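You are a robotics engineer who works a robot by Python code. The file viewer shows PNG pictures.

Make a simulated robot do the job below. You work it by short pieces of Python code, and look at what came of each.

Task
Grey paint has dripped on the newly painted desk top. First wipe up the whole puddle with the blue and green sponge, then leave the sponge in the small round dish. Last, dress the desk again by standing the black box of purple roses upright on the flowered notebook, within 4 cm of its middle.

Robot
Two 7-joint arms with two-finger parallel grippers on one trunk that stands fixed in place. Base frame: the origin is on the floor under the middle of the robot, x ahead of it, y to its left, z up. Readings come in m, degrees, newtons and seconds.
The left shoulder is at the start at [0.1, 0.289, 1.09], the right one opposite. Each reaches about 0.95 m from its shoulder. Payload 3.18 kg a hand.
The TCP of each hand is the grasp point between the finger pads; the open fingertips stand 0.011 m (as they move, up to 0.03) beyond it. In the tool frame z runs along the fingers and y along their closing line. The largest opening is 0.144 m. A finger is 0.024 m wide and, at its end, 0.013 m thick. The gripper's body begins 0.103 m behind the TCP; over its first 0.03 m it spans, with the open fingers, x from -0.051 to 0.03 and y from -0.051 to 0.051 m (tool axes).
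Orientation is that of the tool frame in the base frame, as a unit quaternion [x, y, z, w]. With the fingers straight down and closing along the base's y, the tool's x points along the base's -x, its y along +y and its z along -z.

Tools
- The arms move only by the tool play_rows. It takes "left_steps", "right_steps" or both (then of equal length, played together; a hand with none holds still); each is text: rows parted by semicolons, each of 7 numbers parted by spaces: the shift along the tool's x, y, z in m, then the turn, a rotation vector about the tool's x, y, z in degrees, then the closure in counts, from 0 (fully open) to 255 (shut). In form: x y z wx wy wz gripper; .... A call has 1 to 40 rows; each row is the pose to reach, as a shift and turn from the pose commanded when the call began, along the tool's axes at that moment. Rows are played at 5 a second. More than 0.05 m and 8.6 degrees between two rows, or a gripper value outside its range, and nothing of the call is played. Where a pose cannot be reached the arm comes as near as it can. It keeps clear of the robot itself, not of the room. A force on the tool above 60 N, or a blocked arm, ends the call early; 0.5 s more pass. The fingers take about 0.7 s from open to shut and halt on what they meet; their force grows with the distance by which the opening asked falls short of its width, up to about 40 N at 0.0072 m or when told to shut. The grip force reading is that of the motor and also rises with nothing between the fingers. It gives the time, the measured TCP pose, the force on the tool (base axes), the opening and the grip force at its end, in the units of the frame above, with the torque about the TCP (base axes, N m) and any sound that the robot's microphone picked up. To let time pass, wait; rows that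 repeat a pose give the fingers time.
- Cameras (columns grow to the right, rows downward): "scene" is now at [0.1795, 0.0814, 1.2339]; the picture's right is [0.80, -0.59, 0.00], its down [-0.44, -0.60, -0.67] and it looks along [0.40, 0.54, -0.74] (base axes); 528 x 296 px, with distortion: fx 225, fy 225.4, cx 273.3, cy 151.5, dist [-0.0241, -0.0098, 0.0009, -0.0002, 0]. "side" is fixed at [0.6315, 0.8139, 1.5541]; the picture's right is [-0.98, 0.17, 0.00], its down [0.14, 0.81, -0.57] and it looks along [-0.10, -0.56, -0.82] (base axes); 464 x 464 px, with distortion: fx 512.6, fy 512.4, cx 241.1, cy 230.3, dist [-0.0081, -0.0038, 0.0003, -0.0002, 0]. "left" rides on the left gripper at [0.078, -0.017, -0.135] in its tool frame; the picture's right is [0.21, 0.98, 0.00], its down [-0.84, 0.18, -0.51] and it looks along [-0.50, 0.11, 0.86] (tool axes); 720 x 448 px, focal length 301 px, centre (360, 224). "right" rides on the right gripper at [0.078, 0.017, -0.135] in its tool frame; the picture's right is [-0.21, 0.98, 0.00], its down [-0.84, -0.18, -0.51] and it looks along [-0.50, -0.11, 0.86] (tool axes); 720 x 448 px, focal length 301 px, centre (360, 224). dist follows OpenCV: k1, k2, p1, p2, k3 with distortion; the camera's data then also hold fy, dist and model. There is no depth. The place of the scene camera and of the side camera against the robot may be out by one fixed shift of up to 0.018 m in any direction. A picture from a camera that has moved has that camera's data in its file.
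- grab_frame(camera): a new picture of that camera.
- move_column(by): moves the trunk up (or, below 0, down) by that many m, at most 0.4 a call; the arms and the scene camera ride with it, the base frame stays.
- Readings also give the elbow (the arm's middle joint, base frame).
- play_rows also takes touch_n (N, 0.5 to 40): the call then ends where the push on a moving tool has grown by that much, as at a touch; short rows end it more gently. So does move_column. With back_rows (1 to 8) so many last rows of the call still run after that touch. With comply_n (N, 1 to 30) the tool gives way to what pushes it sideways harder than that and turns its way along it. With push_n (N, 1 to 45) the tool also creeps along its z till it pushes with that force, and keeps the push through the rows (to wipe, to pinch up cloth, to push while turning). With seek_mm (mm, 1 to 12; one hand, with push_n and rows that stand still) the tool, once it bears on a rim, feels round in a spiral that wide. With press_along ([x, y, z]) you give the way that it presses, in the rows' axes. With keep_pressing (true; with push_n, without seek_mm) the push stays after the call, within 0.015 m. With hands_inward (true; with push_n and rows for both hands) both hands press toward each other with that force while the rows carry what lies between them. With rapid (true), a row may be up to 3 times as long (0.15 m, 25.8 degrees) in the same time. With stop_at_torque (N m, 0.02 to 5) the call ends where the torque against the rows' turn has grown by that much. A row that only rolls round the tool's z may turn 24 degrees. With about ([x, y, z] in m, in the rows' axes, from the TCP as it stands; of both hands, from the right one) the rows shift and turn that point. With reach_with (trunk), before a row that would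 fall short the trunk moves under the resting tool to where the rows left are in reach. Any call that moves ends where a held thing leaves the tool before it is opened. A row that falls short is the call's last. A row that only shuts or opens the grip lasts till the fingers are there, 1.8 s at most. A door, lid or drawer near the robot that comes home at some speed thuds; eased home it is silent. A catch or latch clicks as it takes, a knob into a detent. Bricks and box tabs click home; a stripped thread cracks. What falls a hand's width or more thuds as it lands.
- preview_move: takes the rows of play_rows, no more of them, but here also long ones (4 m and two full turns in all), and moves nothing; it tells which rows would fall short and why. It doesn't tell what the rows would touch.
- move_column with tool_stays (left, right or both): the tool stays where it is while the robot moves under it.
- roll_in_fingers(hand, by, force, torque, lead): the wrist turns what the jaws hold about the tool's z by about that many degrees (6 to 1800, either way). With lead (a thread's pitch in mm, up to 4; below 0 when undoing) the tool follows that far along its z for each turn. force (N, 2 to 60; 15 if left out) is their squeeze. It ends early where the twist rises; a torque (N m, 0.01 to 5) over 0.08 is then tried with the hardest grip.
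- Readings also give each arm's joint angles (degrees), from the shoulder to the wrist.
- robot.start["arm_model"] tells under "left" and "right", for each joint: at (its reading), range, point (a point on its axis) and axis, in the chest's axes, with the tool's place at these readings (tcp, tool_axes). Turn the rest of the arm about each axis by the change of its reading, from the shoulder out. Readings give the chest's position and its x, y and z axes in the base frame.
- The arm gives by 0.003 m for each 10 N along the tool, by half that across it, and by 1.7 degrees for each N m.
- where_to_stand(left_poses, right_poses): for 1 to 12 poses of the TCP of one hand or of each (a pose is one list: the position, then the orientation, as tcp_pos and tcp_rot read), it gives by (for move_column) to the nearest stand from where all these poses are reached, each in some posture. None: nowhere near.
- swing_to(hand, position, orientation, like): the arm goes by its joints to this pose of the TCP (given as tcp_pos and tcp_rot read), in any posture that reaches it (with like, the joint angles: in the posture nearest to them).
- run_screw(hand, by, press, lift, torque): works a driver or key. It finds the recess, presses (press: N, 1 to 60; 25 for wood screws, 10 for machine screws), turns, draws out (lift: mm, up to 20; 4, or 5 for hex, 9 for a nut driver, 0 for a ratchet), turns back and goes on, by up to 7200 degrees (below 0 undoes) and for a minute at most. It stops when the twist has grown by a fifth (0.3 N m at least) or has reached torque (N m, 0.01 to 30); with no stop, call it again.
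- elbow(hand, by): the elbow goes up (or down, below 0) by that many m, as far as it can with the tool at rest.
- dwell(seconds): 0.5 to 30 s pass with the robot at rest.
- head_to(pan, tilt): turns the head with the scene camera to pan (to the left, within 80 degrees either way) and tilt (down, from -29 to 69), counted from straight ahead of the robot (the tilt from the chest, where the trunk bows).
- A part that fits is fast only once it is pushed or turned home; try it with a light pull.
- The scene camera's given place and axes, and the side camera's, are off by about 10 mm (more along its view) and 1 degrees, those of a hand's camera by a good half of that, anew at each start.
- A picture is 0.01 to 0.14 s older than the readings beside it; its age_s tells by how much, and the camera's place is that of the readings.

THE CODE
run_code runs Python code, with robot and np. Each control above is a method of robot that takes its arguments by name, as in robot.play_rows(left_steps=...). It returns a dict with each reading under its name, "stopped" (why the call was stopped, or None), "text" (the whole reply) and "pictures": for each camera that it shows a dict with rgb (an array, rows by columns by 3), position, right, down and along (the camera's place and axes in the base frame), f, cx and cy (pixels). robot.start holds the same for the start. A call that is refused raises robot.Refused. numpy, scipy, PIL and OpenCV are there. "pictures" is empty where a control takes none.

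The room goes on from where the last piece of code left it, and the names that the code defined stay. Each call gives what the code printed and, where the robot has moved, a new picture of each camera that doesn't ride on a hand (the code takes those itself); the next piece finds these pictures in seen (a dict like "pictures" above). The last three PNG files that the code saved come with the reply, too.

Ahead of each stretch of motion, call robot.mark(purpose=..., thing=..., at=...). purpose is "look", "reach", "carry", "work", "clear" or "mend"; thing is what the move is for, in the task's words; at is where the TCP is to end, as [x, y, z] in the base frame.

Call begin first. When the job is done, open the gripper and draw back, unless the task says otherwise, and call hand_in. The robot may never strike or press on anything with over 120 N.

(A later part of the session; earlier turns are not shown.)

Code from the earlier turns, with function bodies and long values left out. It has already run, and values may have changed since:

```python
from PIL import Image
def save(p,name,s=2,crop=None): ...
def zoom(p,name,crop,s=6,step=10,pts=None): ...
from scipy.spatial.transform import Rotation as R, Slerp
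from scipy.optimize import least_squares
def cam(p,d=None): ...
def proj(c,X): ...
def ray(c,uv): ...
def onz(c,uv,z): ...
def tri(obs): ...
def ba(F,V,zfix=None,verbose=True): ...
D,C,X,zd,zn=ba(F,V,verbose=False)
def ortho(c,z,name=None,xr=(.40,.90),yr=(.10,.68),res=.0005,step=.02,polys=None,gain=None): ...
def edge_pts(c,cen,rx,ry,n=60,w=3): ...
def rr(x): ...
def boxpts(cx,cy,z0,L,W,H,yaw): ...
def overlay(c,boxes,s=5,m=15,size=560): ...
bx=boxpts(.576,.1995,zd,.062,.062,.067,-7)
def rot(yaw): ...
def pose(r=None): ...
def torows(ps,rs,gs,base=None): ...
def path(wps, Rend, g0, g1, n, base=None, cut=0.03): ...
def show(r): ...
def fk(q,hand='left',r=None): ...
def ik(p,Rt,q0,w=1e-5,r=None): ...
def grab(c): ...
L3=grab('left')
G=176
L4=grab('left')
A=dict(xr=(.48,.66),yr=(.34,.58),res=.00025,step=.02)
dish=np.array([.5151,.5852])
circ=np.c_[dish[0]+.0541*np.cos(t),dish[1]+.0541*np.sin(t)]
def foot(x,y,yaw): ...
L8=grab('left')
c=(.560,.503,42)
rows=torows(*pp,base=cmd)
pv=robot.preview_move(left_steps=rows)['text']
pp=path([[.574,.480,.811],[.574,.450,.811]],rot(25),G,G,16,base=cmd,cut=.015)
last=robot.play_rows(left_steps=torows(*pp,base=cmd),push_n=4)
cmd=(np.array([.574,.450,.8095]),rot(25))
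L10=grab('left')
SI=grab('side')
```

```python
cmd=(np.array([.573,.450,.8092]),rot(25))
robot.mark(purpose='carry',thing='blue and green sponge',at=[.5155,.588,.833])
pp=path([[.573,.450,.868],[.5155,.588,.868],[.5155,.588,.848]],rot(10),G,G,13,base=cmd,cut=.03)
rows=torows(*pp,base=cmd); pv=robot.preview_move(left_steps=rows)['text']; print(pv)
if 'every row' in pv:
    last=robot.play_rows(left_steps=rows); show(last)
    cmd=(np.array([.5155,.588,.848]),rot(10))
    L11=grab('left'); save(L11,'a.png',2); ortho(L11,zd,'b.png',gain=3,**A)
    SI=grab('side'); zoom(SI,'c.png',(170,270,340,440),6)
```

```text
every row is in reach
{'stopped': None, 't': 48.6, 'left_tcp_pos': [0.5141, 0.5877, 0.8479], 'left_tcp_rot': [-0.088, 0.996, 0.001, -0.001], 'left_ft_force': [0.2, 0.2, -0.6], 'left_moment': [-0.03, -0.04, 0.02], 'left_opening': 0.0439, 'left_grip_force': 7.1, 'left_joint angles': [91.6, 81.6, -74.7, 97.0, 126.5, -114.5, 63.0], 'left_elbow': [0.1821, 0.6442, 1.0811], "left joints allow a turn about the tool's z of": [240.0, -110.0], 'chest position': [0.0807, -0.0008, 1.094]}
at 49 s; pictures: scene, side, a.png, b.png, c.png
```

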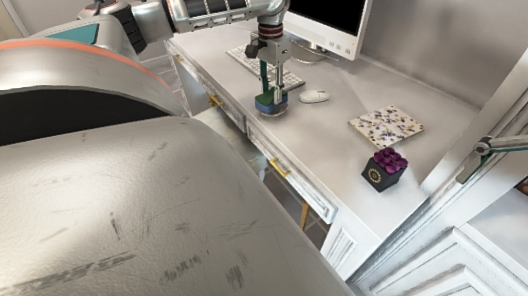

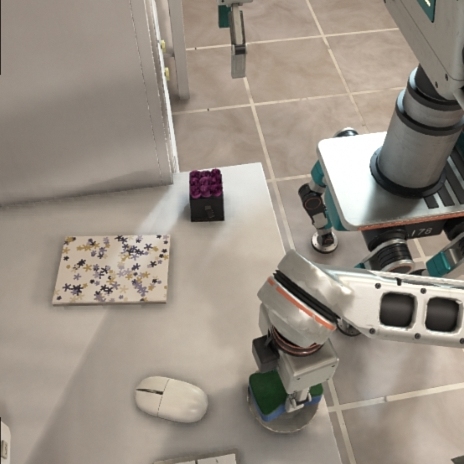

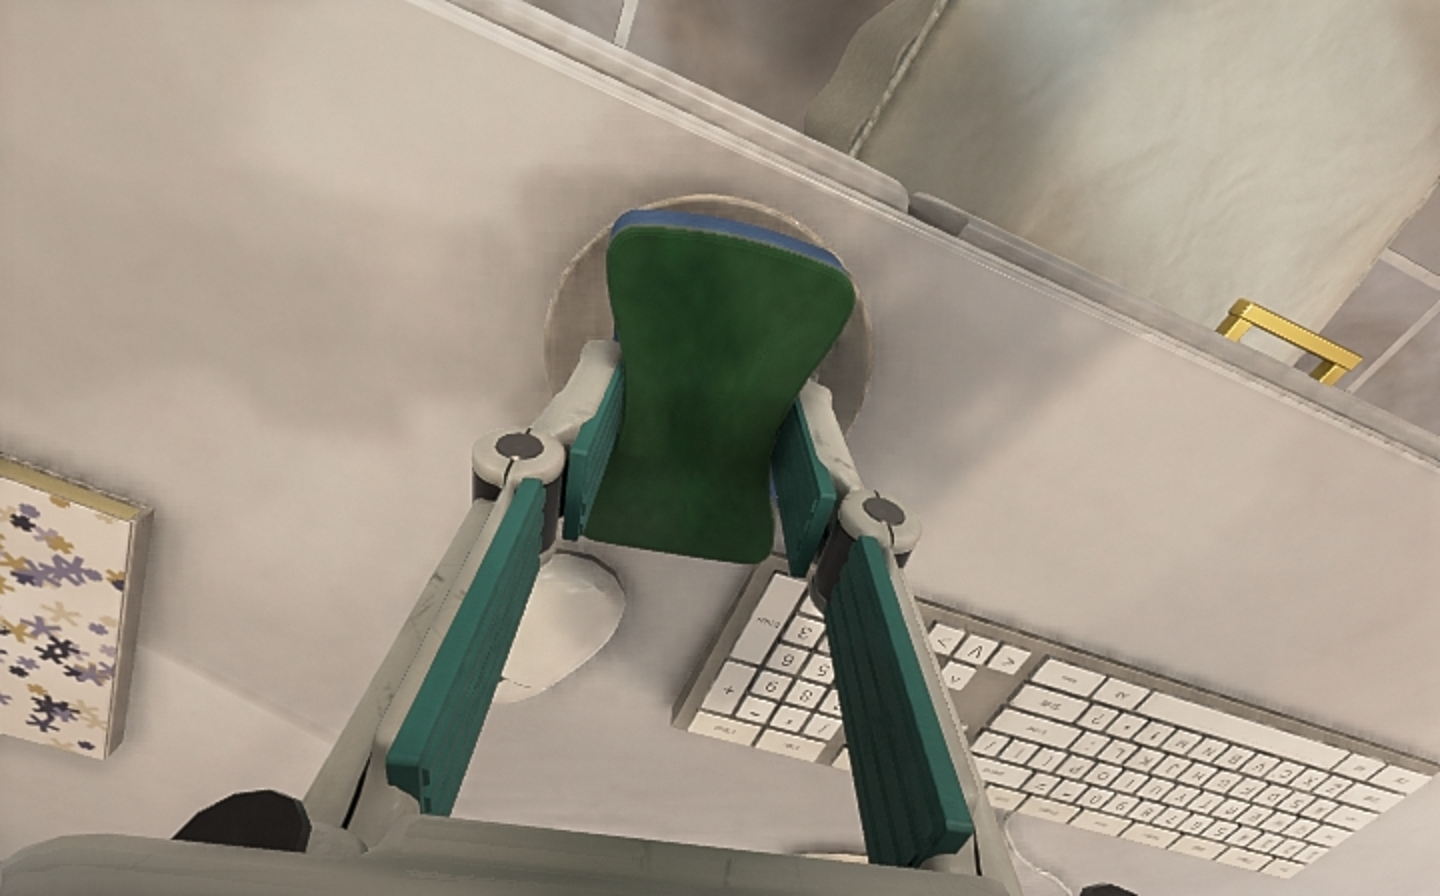

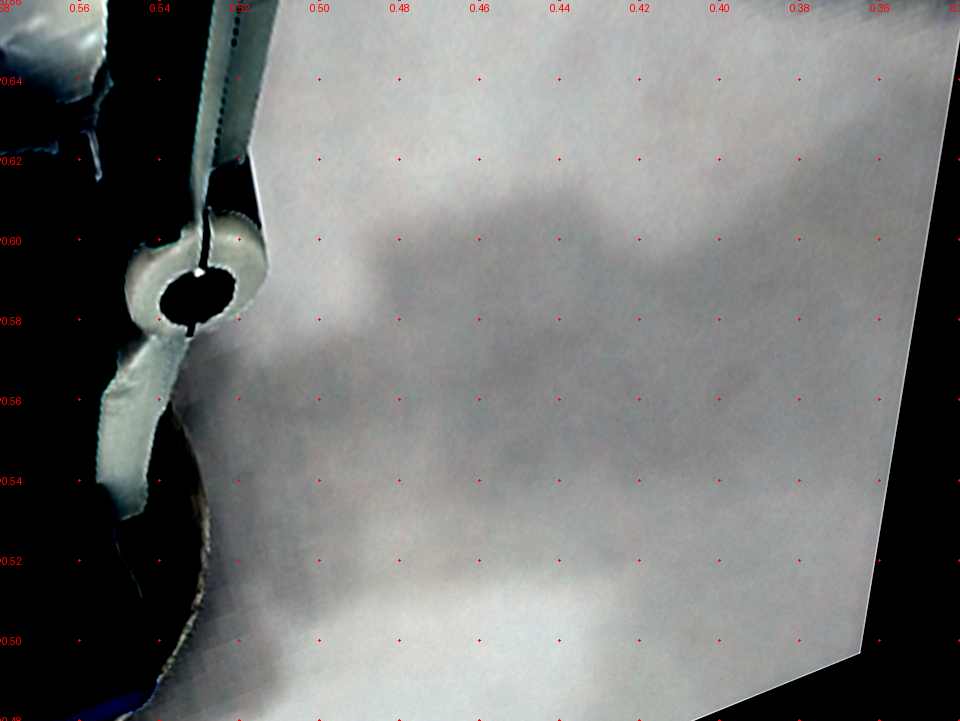

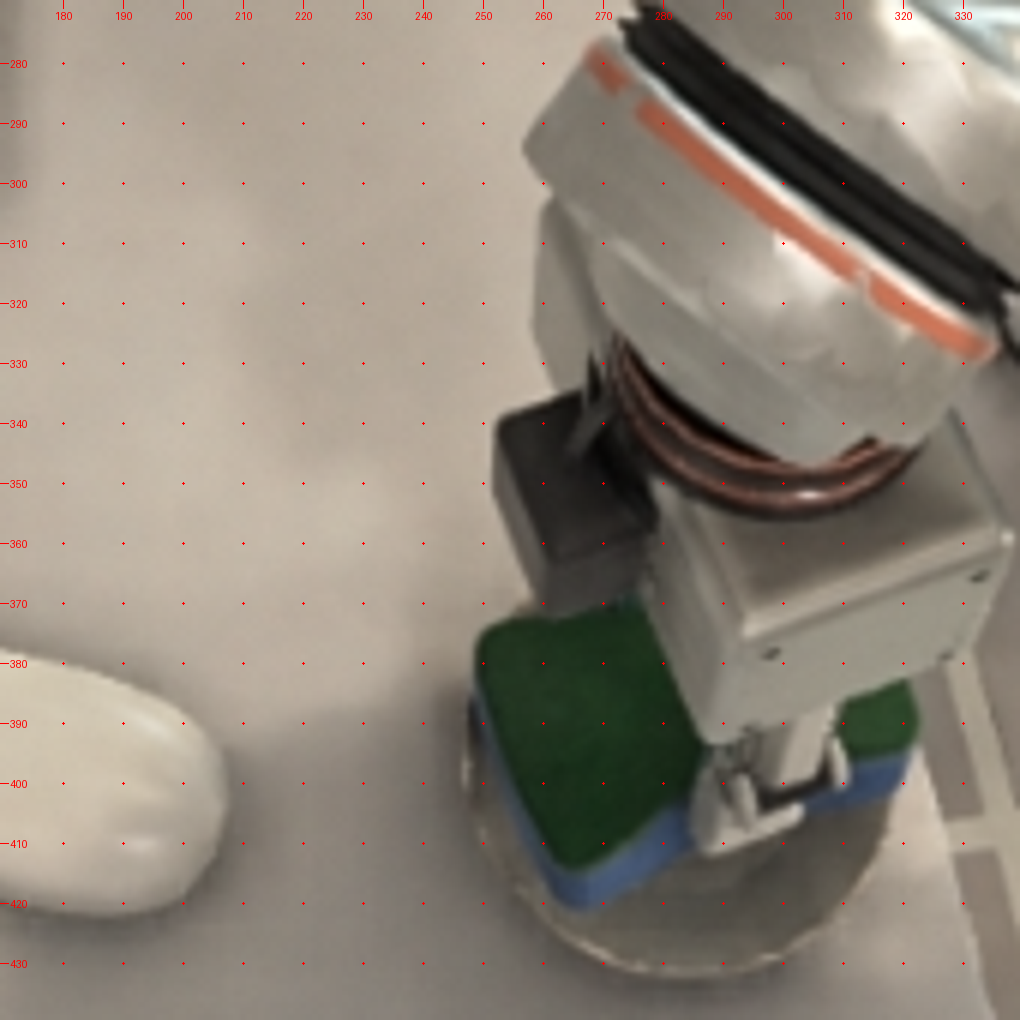

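```python
B=dict(xr=(.44,.60),yr=(.51,.67),res=.0002,step=.01)
ortho(L11,.7927,'a.png',polys=[circ],**B)
ortho(L11,.8479-.0105,'b.png',polys=foot(.5141,.5877,10),**B)
ortho(SI,.8479-.0105,'c.png',polys=foot(.5141,.5877,10),**B)
e=np.array([(545,345),(562,273),(600,232),(660,200),(710,194),(770,206),(820,240),(862,295),(873,350),(865,400),(552,385)])/2-.25
pts=np.array([onz(L11,uv,.7927)[:2] for uv in e])
print(least_squares(lambda x:np.linalg.norm(pts-x[:2],axis=1)-x[2],[.515,.585,.054]).x)
```

```text
[0.5174 0.5863 0.0546]
at 49 s; pictures: a.png, b.png, c.png
```

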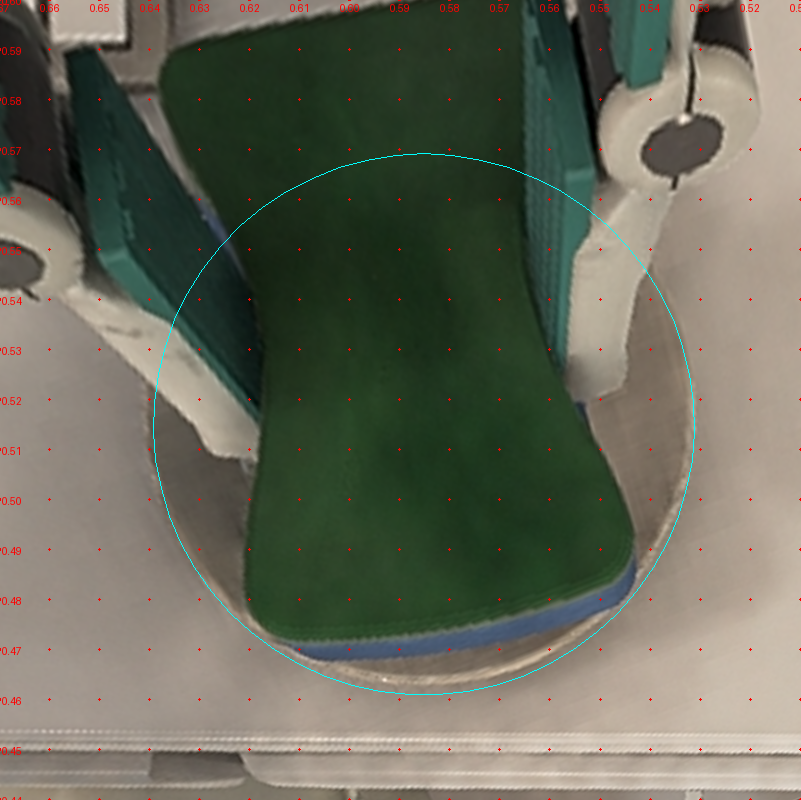

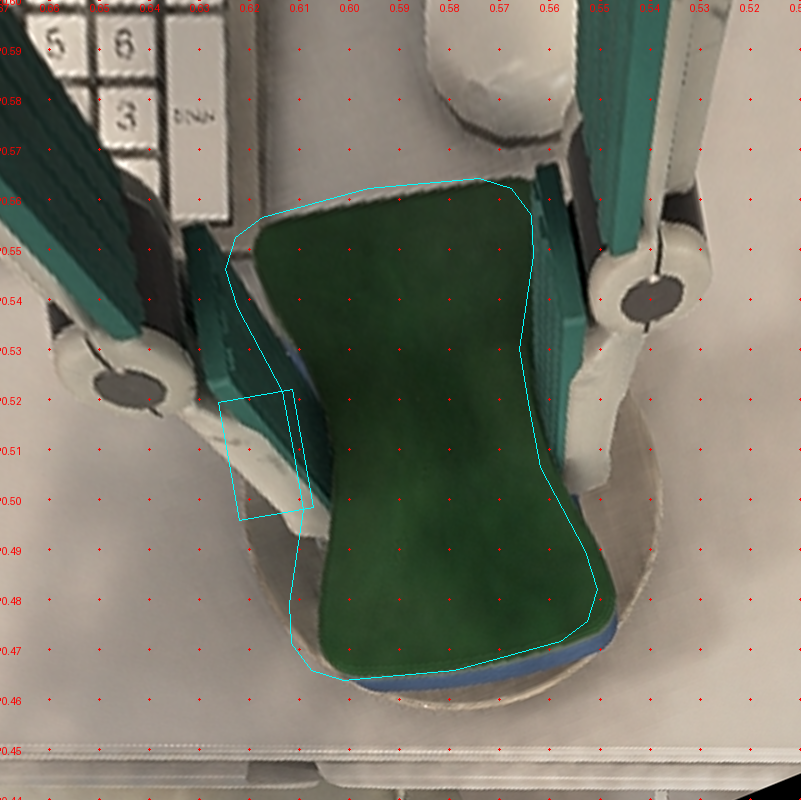

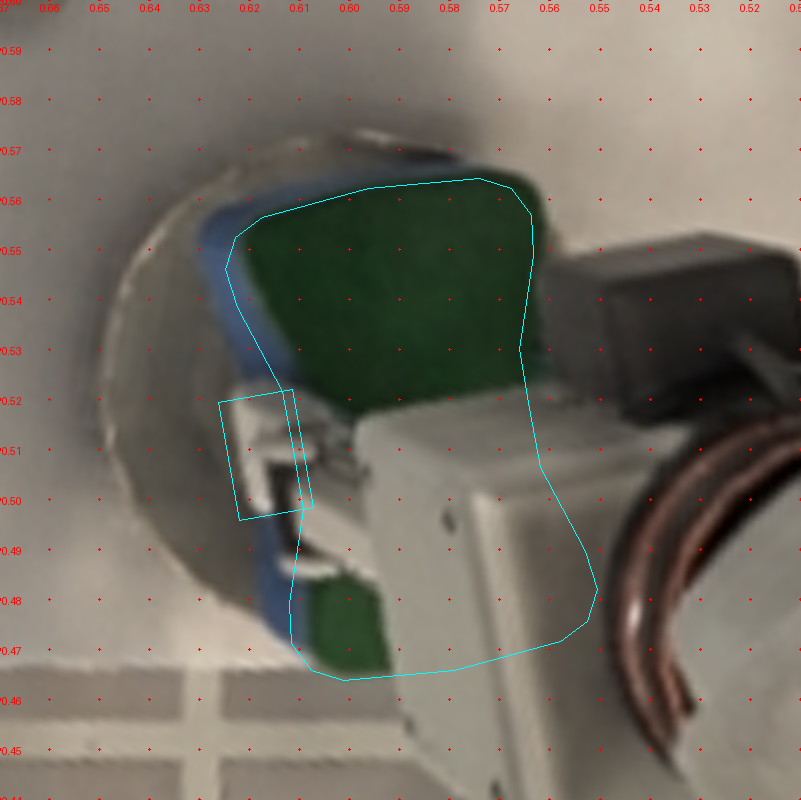

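```python
ps=[[.517,.590,z] for z in (.842,.838,.835,.833,.831,.829,.827,.825,.823,.821)]
last=robot.play_rows(left_steps=torows(ps,[rot(10)]*len(ps),[G]*len(ps),base=cmd),touch_n=1.5); show(last)
L12=grab('left'); save(L12,'a.png',2)
SI=grab('side'); zoom(SI,'b.png',(230,340,340,450),8)
S1=grab('scene'); zoom(S1,'c.png',(240,75,310,130),12)
```

```text
{'stopped': "stopped in row 5 (left hand): the force on the tool changed by as much as was asked; the commanded pose now lies on the row's line, as far along as the tool got", 't': 50.2, 'left_tcp_pos': [0.5151, 0.5889, 0.8354], 'left_tcp_rot': [-0.088, 0.996, 0.001, -0.001], 'left_ft_force': [-0.3, 0.9, 1.6], 'left_moment': [-0.01, -0.02, -0.01], 'left_opening': 0.0439, 'left_grip_force': 7.0, 'left_joint angles': [90.0, 81.4, -75.0, 96.3, 124.6, -112.0, 61.2], 'left_elbow': [0.1833, 0.6449, 1.0775], "left joints allow a turn about the tool's z of": [230.0, -110.0], 'chest position': [0.0806, -0.0009, 1.094]}
at 50 s; pictures: scene, side, a.png, b.png, c.png
```

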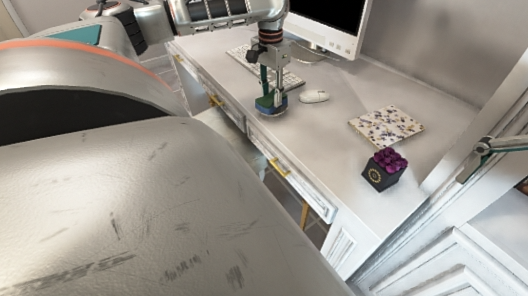

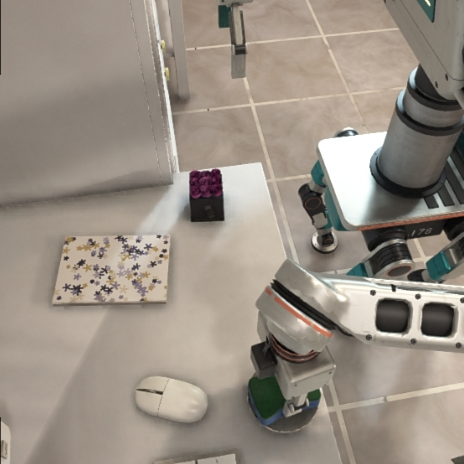

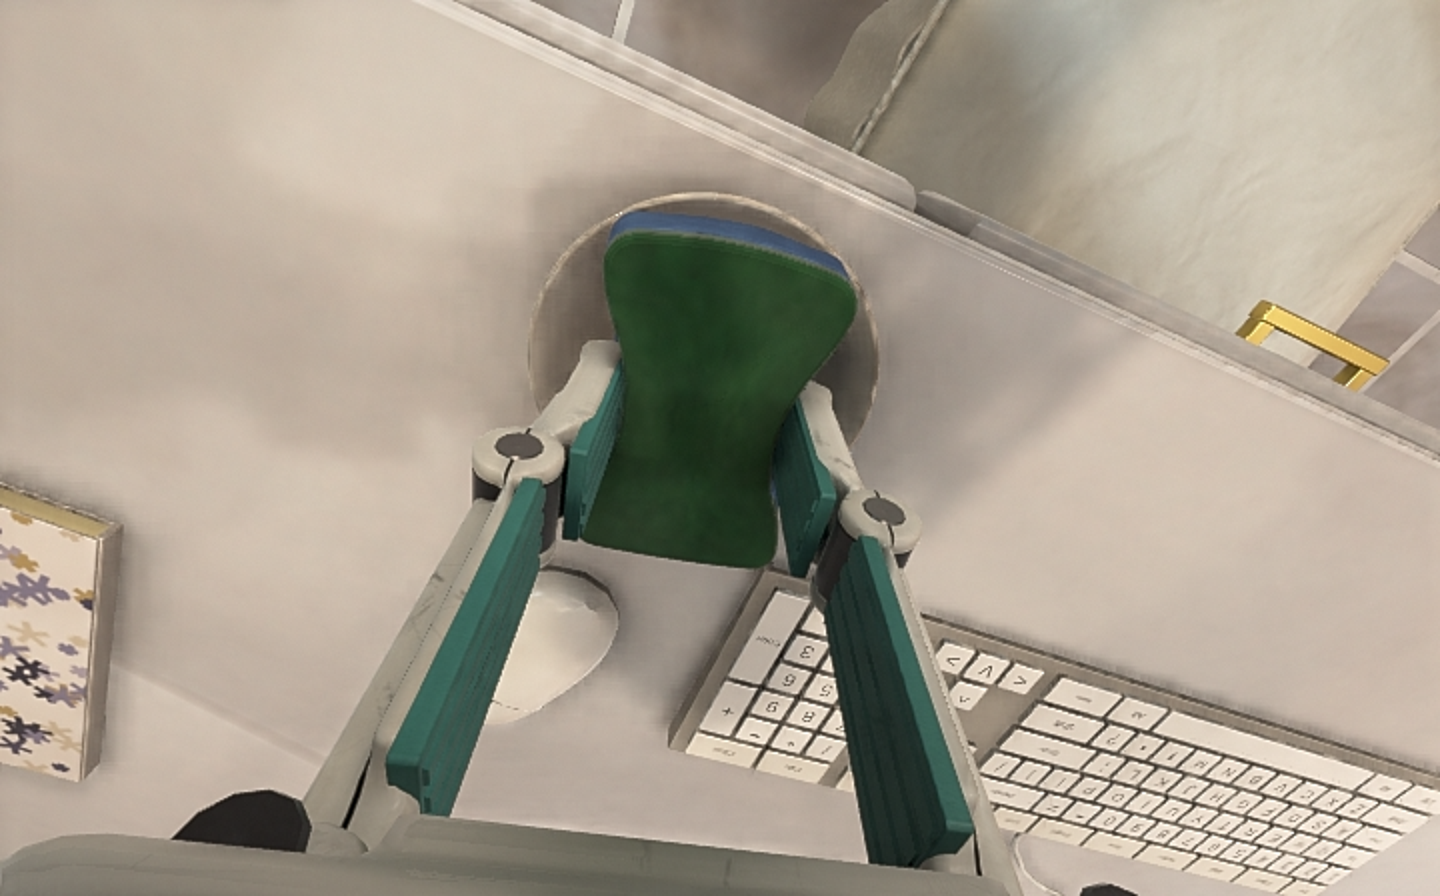

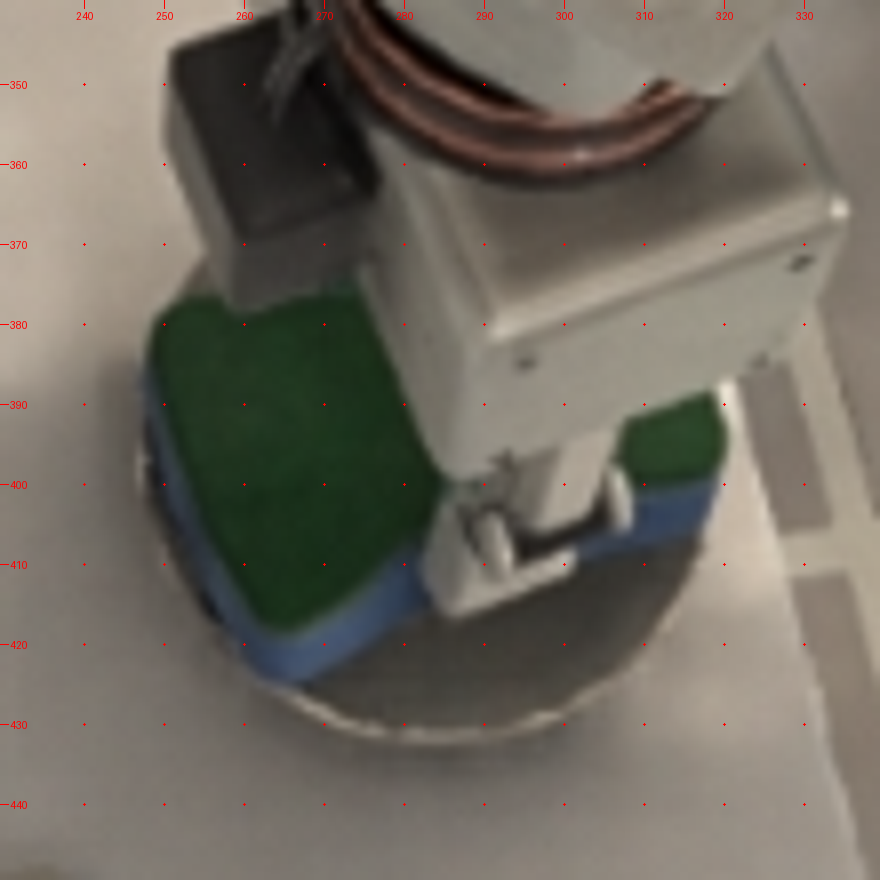

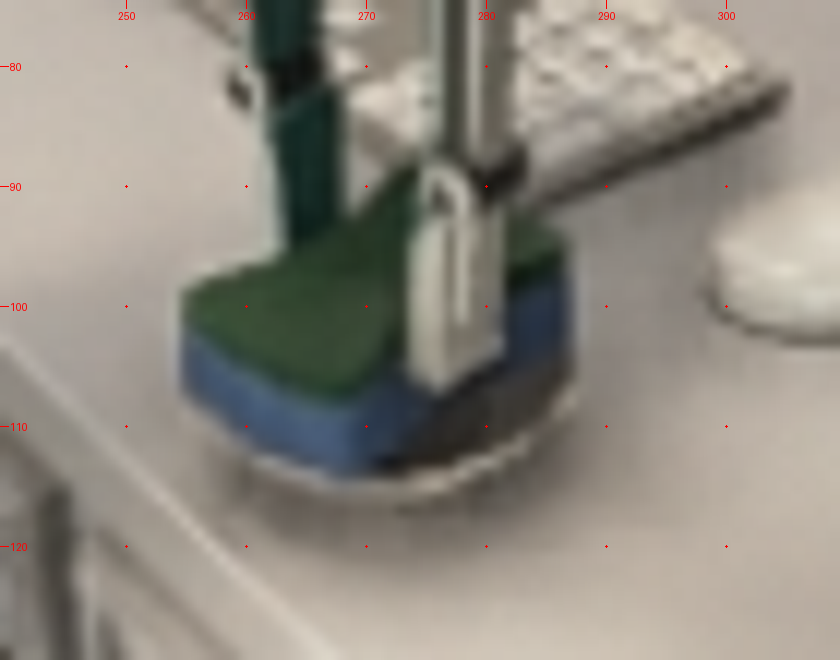

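```python
cmd=(np.array([.517,.590,.8345]),rot(10))
ax=np.array([np.cos(np.radians(10)),np.sin(np.radians(10)),0]); ay=np.array([-ax[1],ax[0],0])
tl=lambda a:R.from_rotvec(-np.radians(a)*ay)*rot(10)
p0=cmd[0]; up=np.array([0,0,1.])
spec=[(.001,.003,0.5),(.004,.003,2),(.0075,.002,4),(.008,0,5),(.008,-.002,5),(.008,-.0035,5),(.008,-.005,5),(.008,-.0065,5)]
robot.mark(purpose='carry',thing='blue and green sponge',at=list(p0+ax*.008-up*.004))
last=robot.play_rows(left_steps=torows([p0+ax*a+up*z for a,z,_ in spec],[tl(t) for *_,t in spec],[G]*len(spec),base=cmd),touch_n=3); show(last)
L12=grab('left'); save(L12,'a.png',2)
SI=grab('side'); zoom(SI,'b.png',(230,340,340,450),8)
S1=grab('scene'); zoom(S1,'c.png',(240,75,310,130),12)
```

```text
{'stopped': None, 't': 52.1, 'left_tcp_pos': [0.5232, 0.5897, 0.8299], 'left_tcp_rot': [-0.087, 0.995, 0.005, 0.041], 'left_ft_force': [-0.4, 0.9, 1.4], 'left_moment': [0.03, -0.01, -0.01], 'left_opening': 0.0439, 'left_grip_force': 6.7, 'left_joint angles': [88.2, 83.5, -74.4, 99.3, 118.7, -103.9, 58.2], 'left_elbow': [0.1725, 0.6469, 1.0775], "left joints allow a turn about the tool's z of": [230.0, -110.0], 'chest position': [0.0805, -0.0009, 1.094]}
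at 52 s; pictures: scene, side, a.png, b.png, c.png
```

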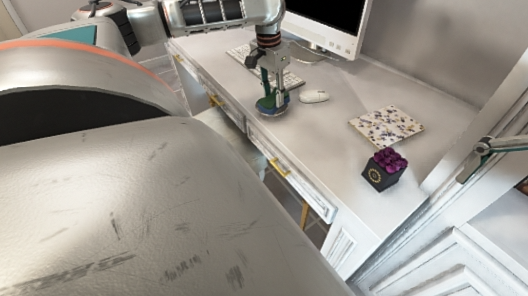

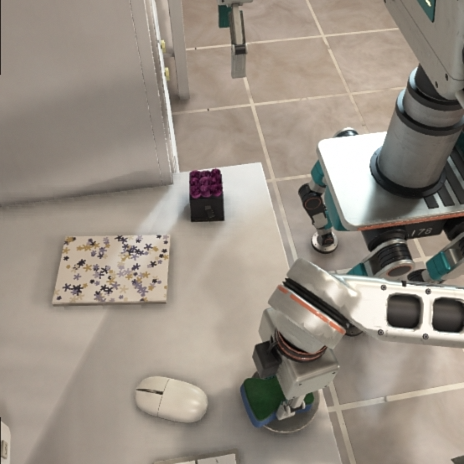

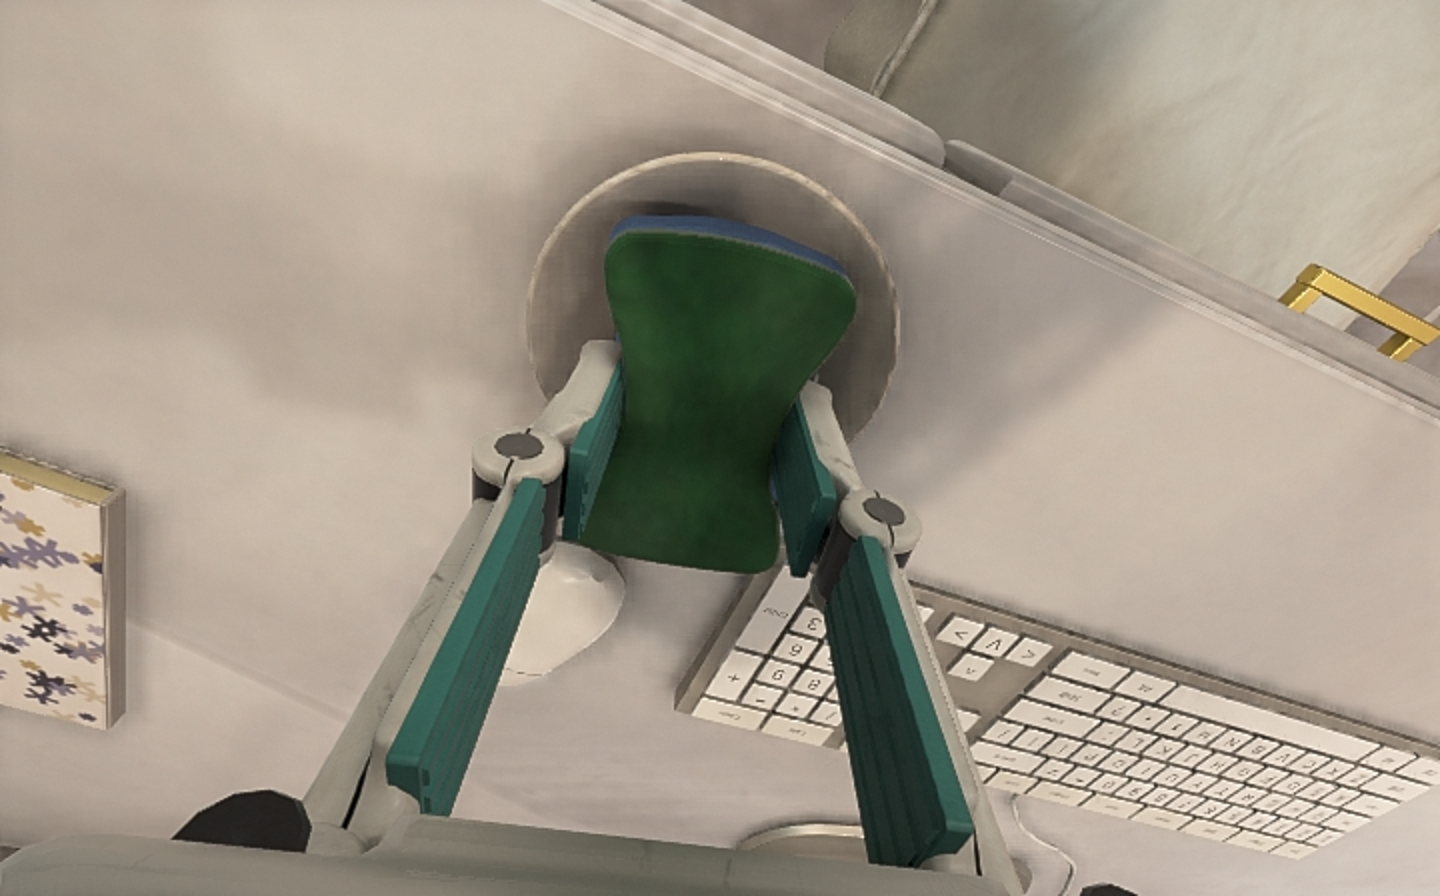

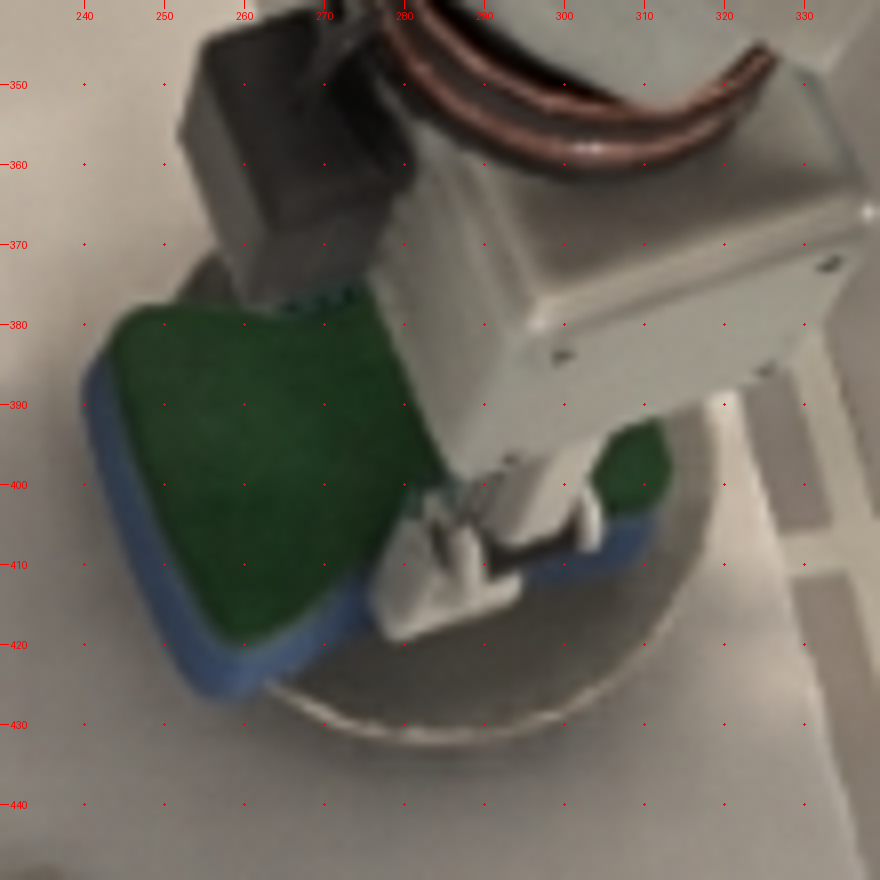

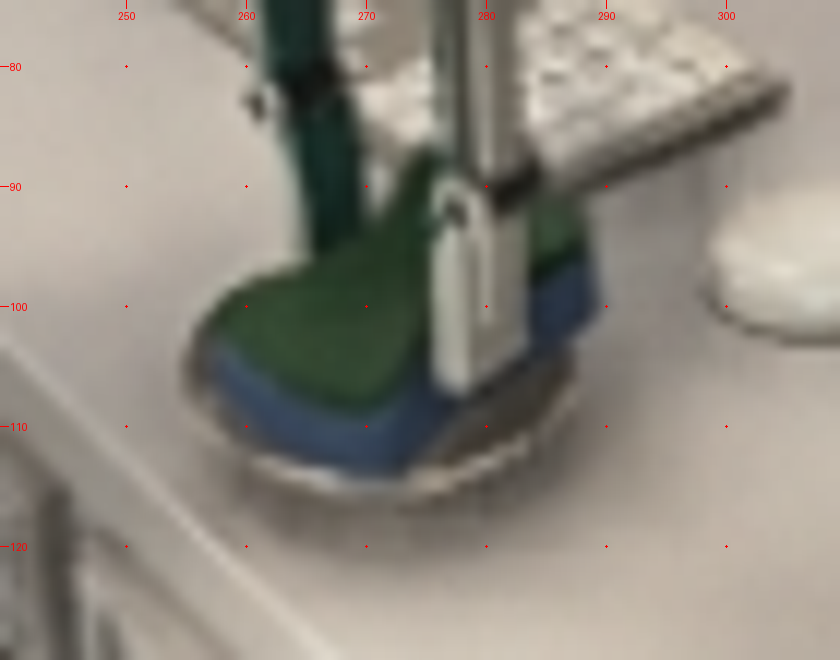

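```python
cmd=(p0+ax*.008-up*.0065,tl(5))
h=lambda u,v:(u/2-.25,v/2-.25)
bn=np.array([np.sin(np.radians(7)),np.cos(np.radians(7)),0]); bc=np.array([.576,.1995,zd])
def onface(c,uv,off=.030):
    d=ray(c,uv); return c['pos']+d*((bc+bn*off-c['pos'])@bn)/(d@bn)
print('ribbon top',onface(L4,h(115,345)),onface(L4,h(120,375)),onface(L3,h(262,600)))
print('top corners',onface(L4,h(10,265)),onface(L4,h(52,512)),onface(L3,h(192,588)),onface(L3,h(233,735)))
print('bottom',onz(L3,h(138,410),zd),onz(L3,h(345,446),zd),onz(L3,h(360,585),zd),onz(L4,h(260,200),zd),onz(L4,h(255,395),zd))
nbc=np.mean([onz(C['side'],uv,zn) for uv in((165.5,300.7),(52,303),(65.5,236),(169.7,234))],0); print('notebook',nbc)
for tilt in(0,8,12,16):
    Rb=R.from_rotvec(-np.radians(tilt)*bn)*rot(-7)
    ps=[[.52,.59,.90],[.565,.2,.93],[.57,.2,.835],[.57,.2,.875],[.62,.27,.88],[.752,.31,.875],[.752,.31,.843],[.73,.31,.94]]
    print(tilt,robot.preview_move(left_steps=torows(ps,[tl(5)]+[Rb]*7,[85]*8,base=cmd))['text'])
# cabinet front corner edge, drawn into the pictures
edge=[[.635,.127,z] for z in np.arange(.77,1.25,.03)]
zoom(SI,'a.png',(100,0,330,230),4,20,pts=proj(SI,edge))
R1=grab('right'); zoom(R1,'b.png',(360,100,720,448),3,20,pts=proj(R1,edge))
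zoom(S1,'c.png',(200,0,528,296),3,20,pts=proj(S1,edge))
```

```text
ribbon top [0.5764 0.2297 0.8173] [0.5845 0.2287 0.8166] [0.5743 0.2299 0.8156]
top corners [0.5523 0.2326 0.8367] [0.6109 0.2254 0.8366] [0.5502 0.2329 0.8357] [0.6075 0.2259 0.8364]
bottom [0.5405 0.1723 0.7708] [0.5478 0.2357 0.7708] [0.6109 0.2281 0.7708] [0.5505 0.2338 0.7708] [0.613  0.2267 0.7708]
notebook [0.7578 0.31   0.7799]
0 every row is in reach
8 every row is in reach
12 every row is in reach
16 every row is in reach
at 52 s; pictures: scene, side, a.png, b.png, c.png
```

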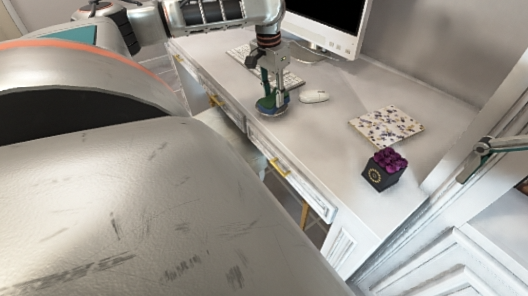

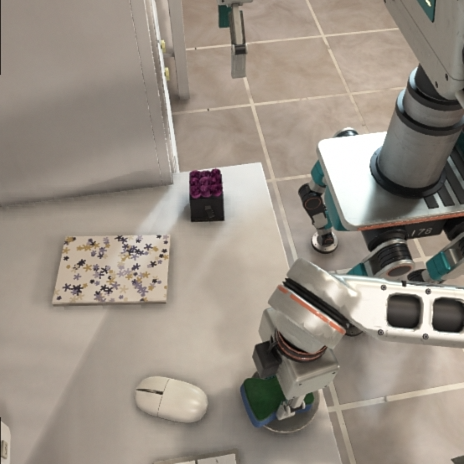

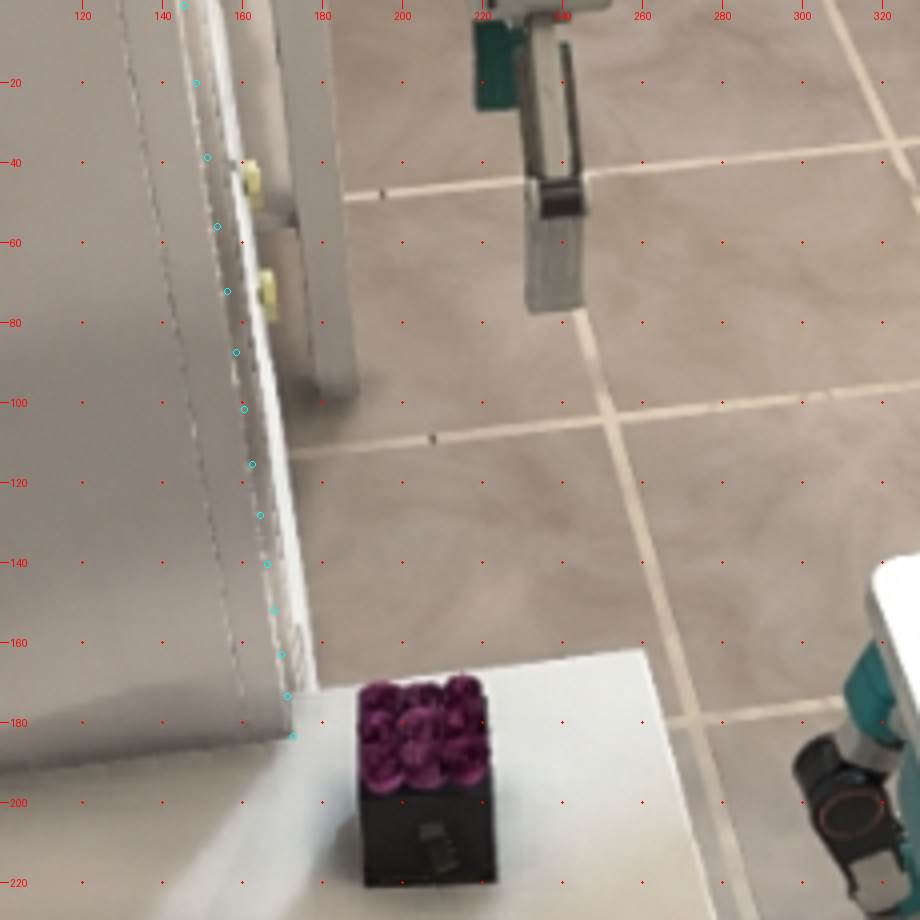

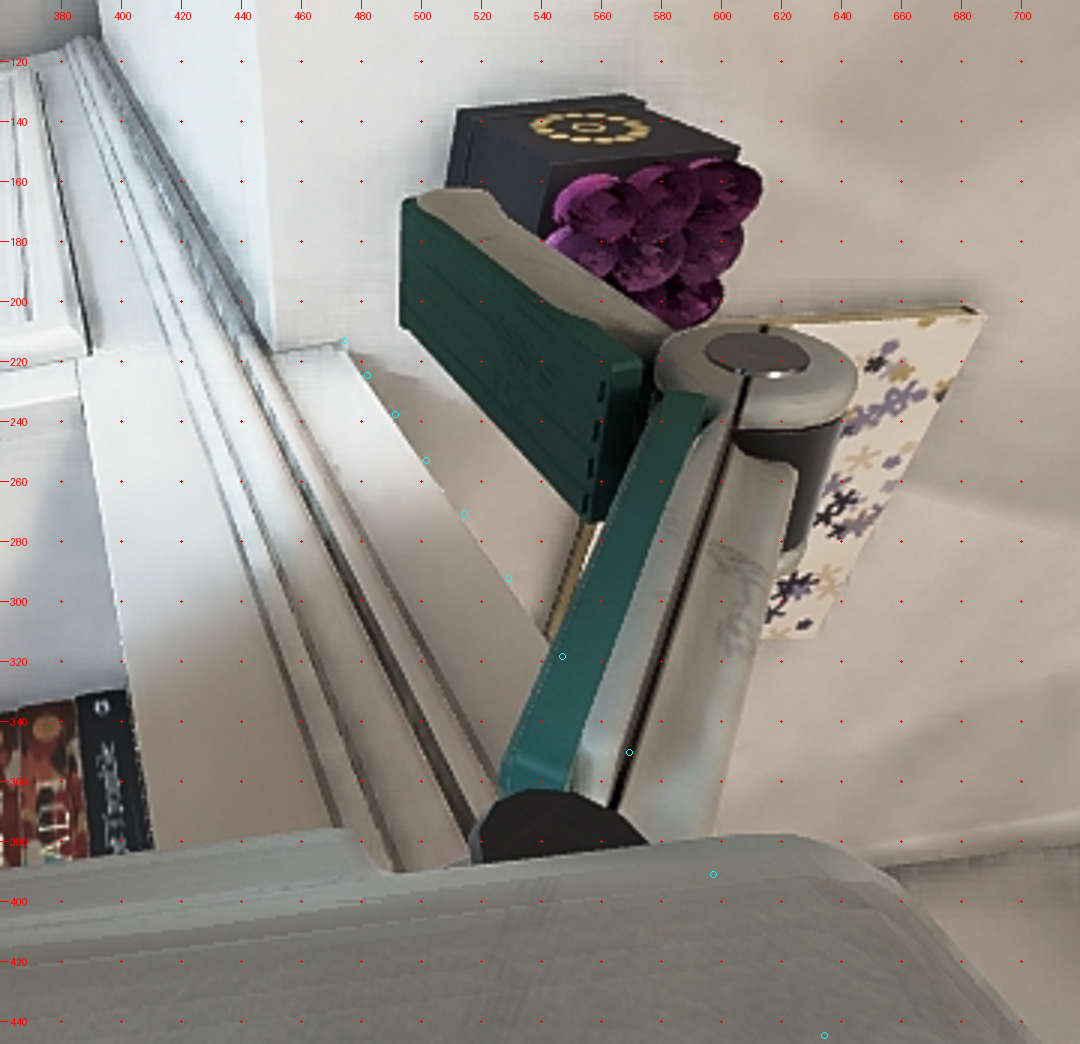

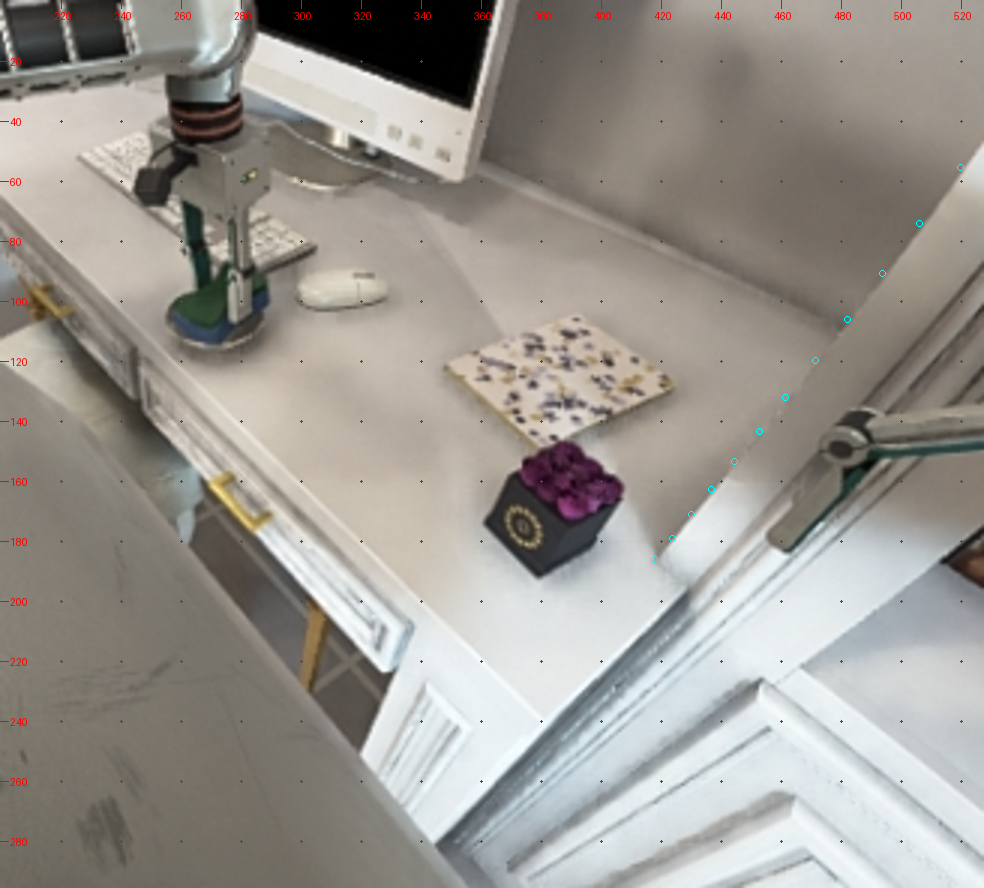

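```python
Rb=rot(-97)
ps=[[.52,.59,.90],[.576,.2,.92],[.576,.2,.828],[.576,.2,.87],[.62,.27,.875],[.757,.31,.87],[.757,.31,.836],[.757,.31,.93]]
pv=robot.preview_move(left_steps=torows(ps,[tl(5)]+[Rb]*7,[85]*8,base=cmd))['text']; print(pv)
if 'every row' in pv:
    zt=cmd[1].apply([0,0,1]); top=cmd[0]-zt*.055
    robot.mark(purpose='clear',thing='blue and green sponge',at=list(top))
    last=robot.play_rows(left_steps='0 0 0 0 0 0 140; 0 0 0 0 0 0 105; 0 0 -0.006 0 0 0 98; 0 0 -0.02 0 0 0 90; 0 0 -0.038 0 0 0 85; 0 0 -0.055 0 0 0 85'); show(last)
    cmd=(top,cmd[1])
    L13=grab('left'); save(L13,'a.png',2)
    if last['stopped'] is None:
        robot.mark(purpose='reach',thing='black box of purple roses',at=[.576,.2,.828])
        pp=path([[.52,.575,.925],[.576,.215,.935],[.576,.2005,.91]],Rb,85,85,21,base=cmd,cut=.04)
        rows=torows(*pp,base=cmd); pv=robot.preview_move(left_steps=rows)['text']; print(pv)
        if 'every row' in pv:
            last=robot.play_rows(left_steps=rows); show(last); cmd=(np.array([.576,.2005,.91]),Rb)
            L14=grab('left'); save(L14,'b.png',2)
            Image.fromarray(overlay(L14,[bx],size=800,m=40)).save('c.png')
```

```text
every row is in reach
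{'stopped': None, 't': 54.5, 'left_tcp_pos': [0.5175, 0.5904, 0.8831], 'left_tcp_rot': [-0.088, 0.995, 0.004, 0.041], 'left_ft_force': [-0.9, 0.2, 0.0], 'left_moment': [0.02, -0.04, -0.02], 'left_opening': 0.096, 'left_grip_force': 0.1, 'left_joint angles': [92.6, 83.8, -70.9, 99.8, 125.9, -114.8, 63.6], 'left_elbow': [0.1702, 0.6478, 1.0863], "left joints allow a turn about the tool's z of": [230.0, -110.0], 'chest position': [0.0806, -0.0008, 1.094]}
every row is in reach
{'stopped': None, 't': 59.1, 'left_tcp_pos': [0.5736, 0.2, 0.9095], 'left_tcp_rot': [0.748, 0.664, 0.0, -0.001], 'left_ft_force': [0.6, 0.3, 1.3], 'left_moment': [-0.03, 0.01, -0.04], 'left_opening': 0.096, 'left_grip_force': 0.1, 'left_joint angles': [97.1, 36.0, -70.1, 102.2, 139.0, -135.9, 19.2], 'left_elbow': [0.4086, 0.477, 1.066], "left joints allow a turn about the tool's z of": [210.0, -200.0], 'chest position': [0.0798, -0.0004, 1.0961]}
at 59 s; pictures: scene, side, a.png, b.png, c.png
```

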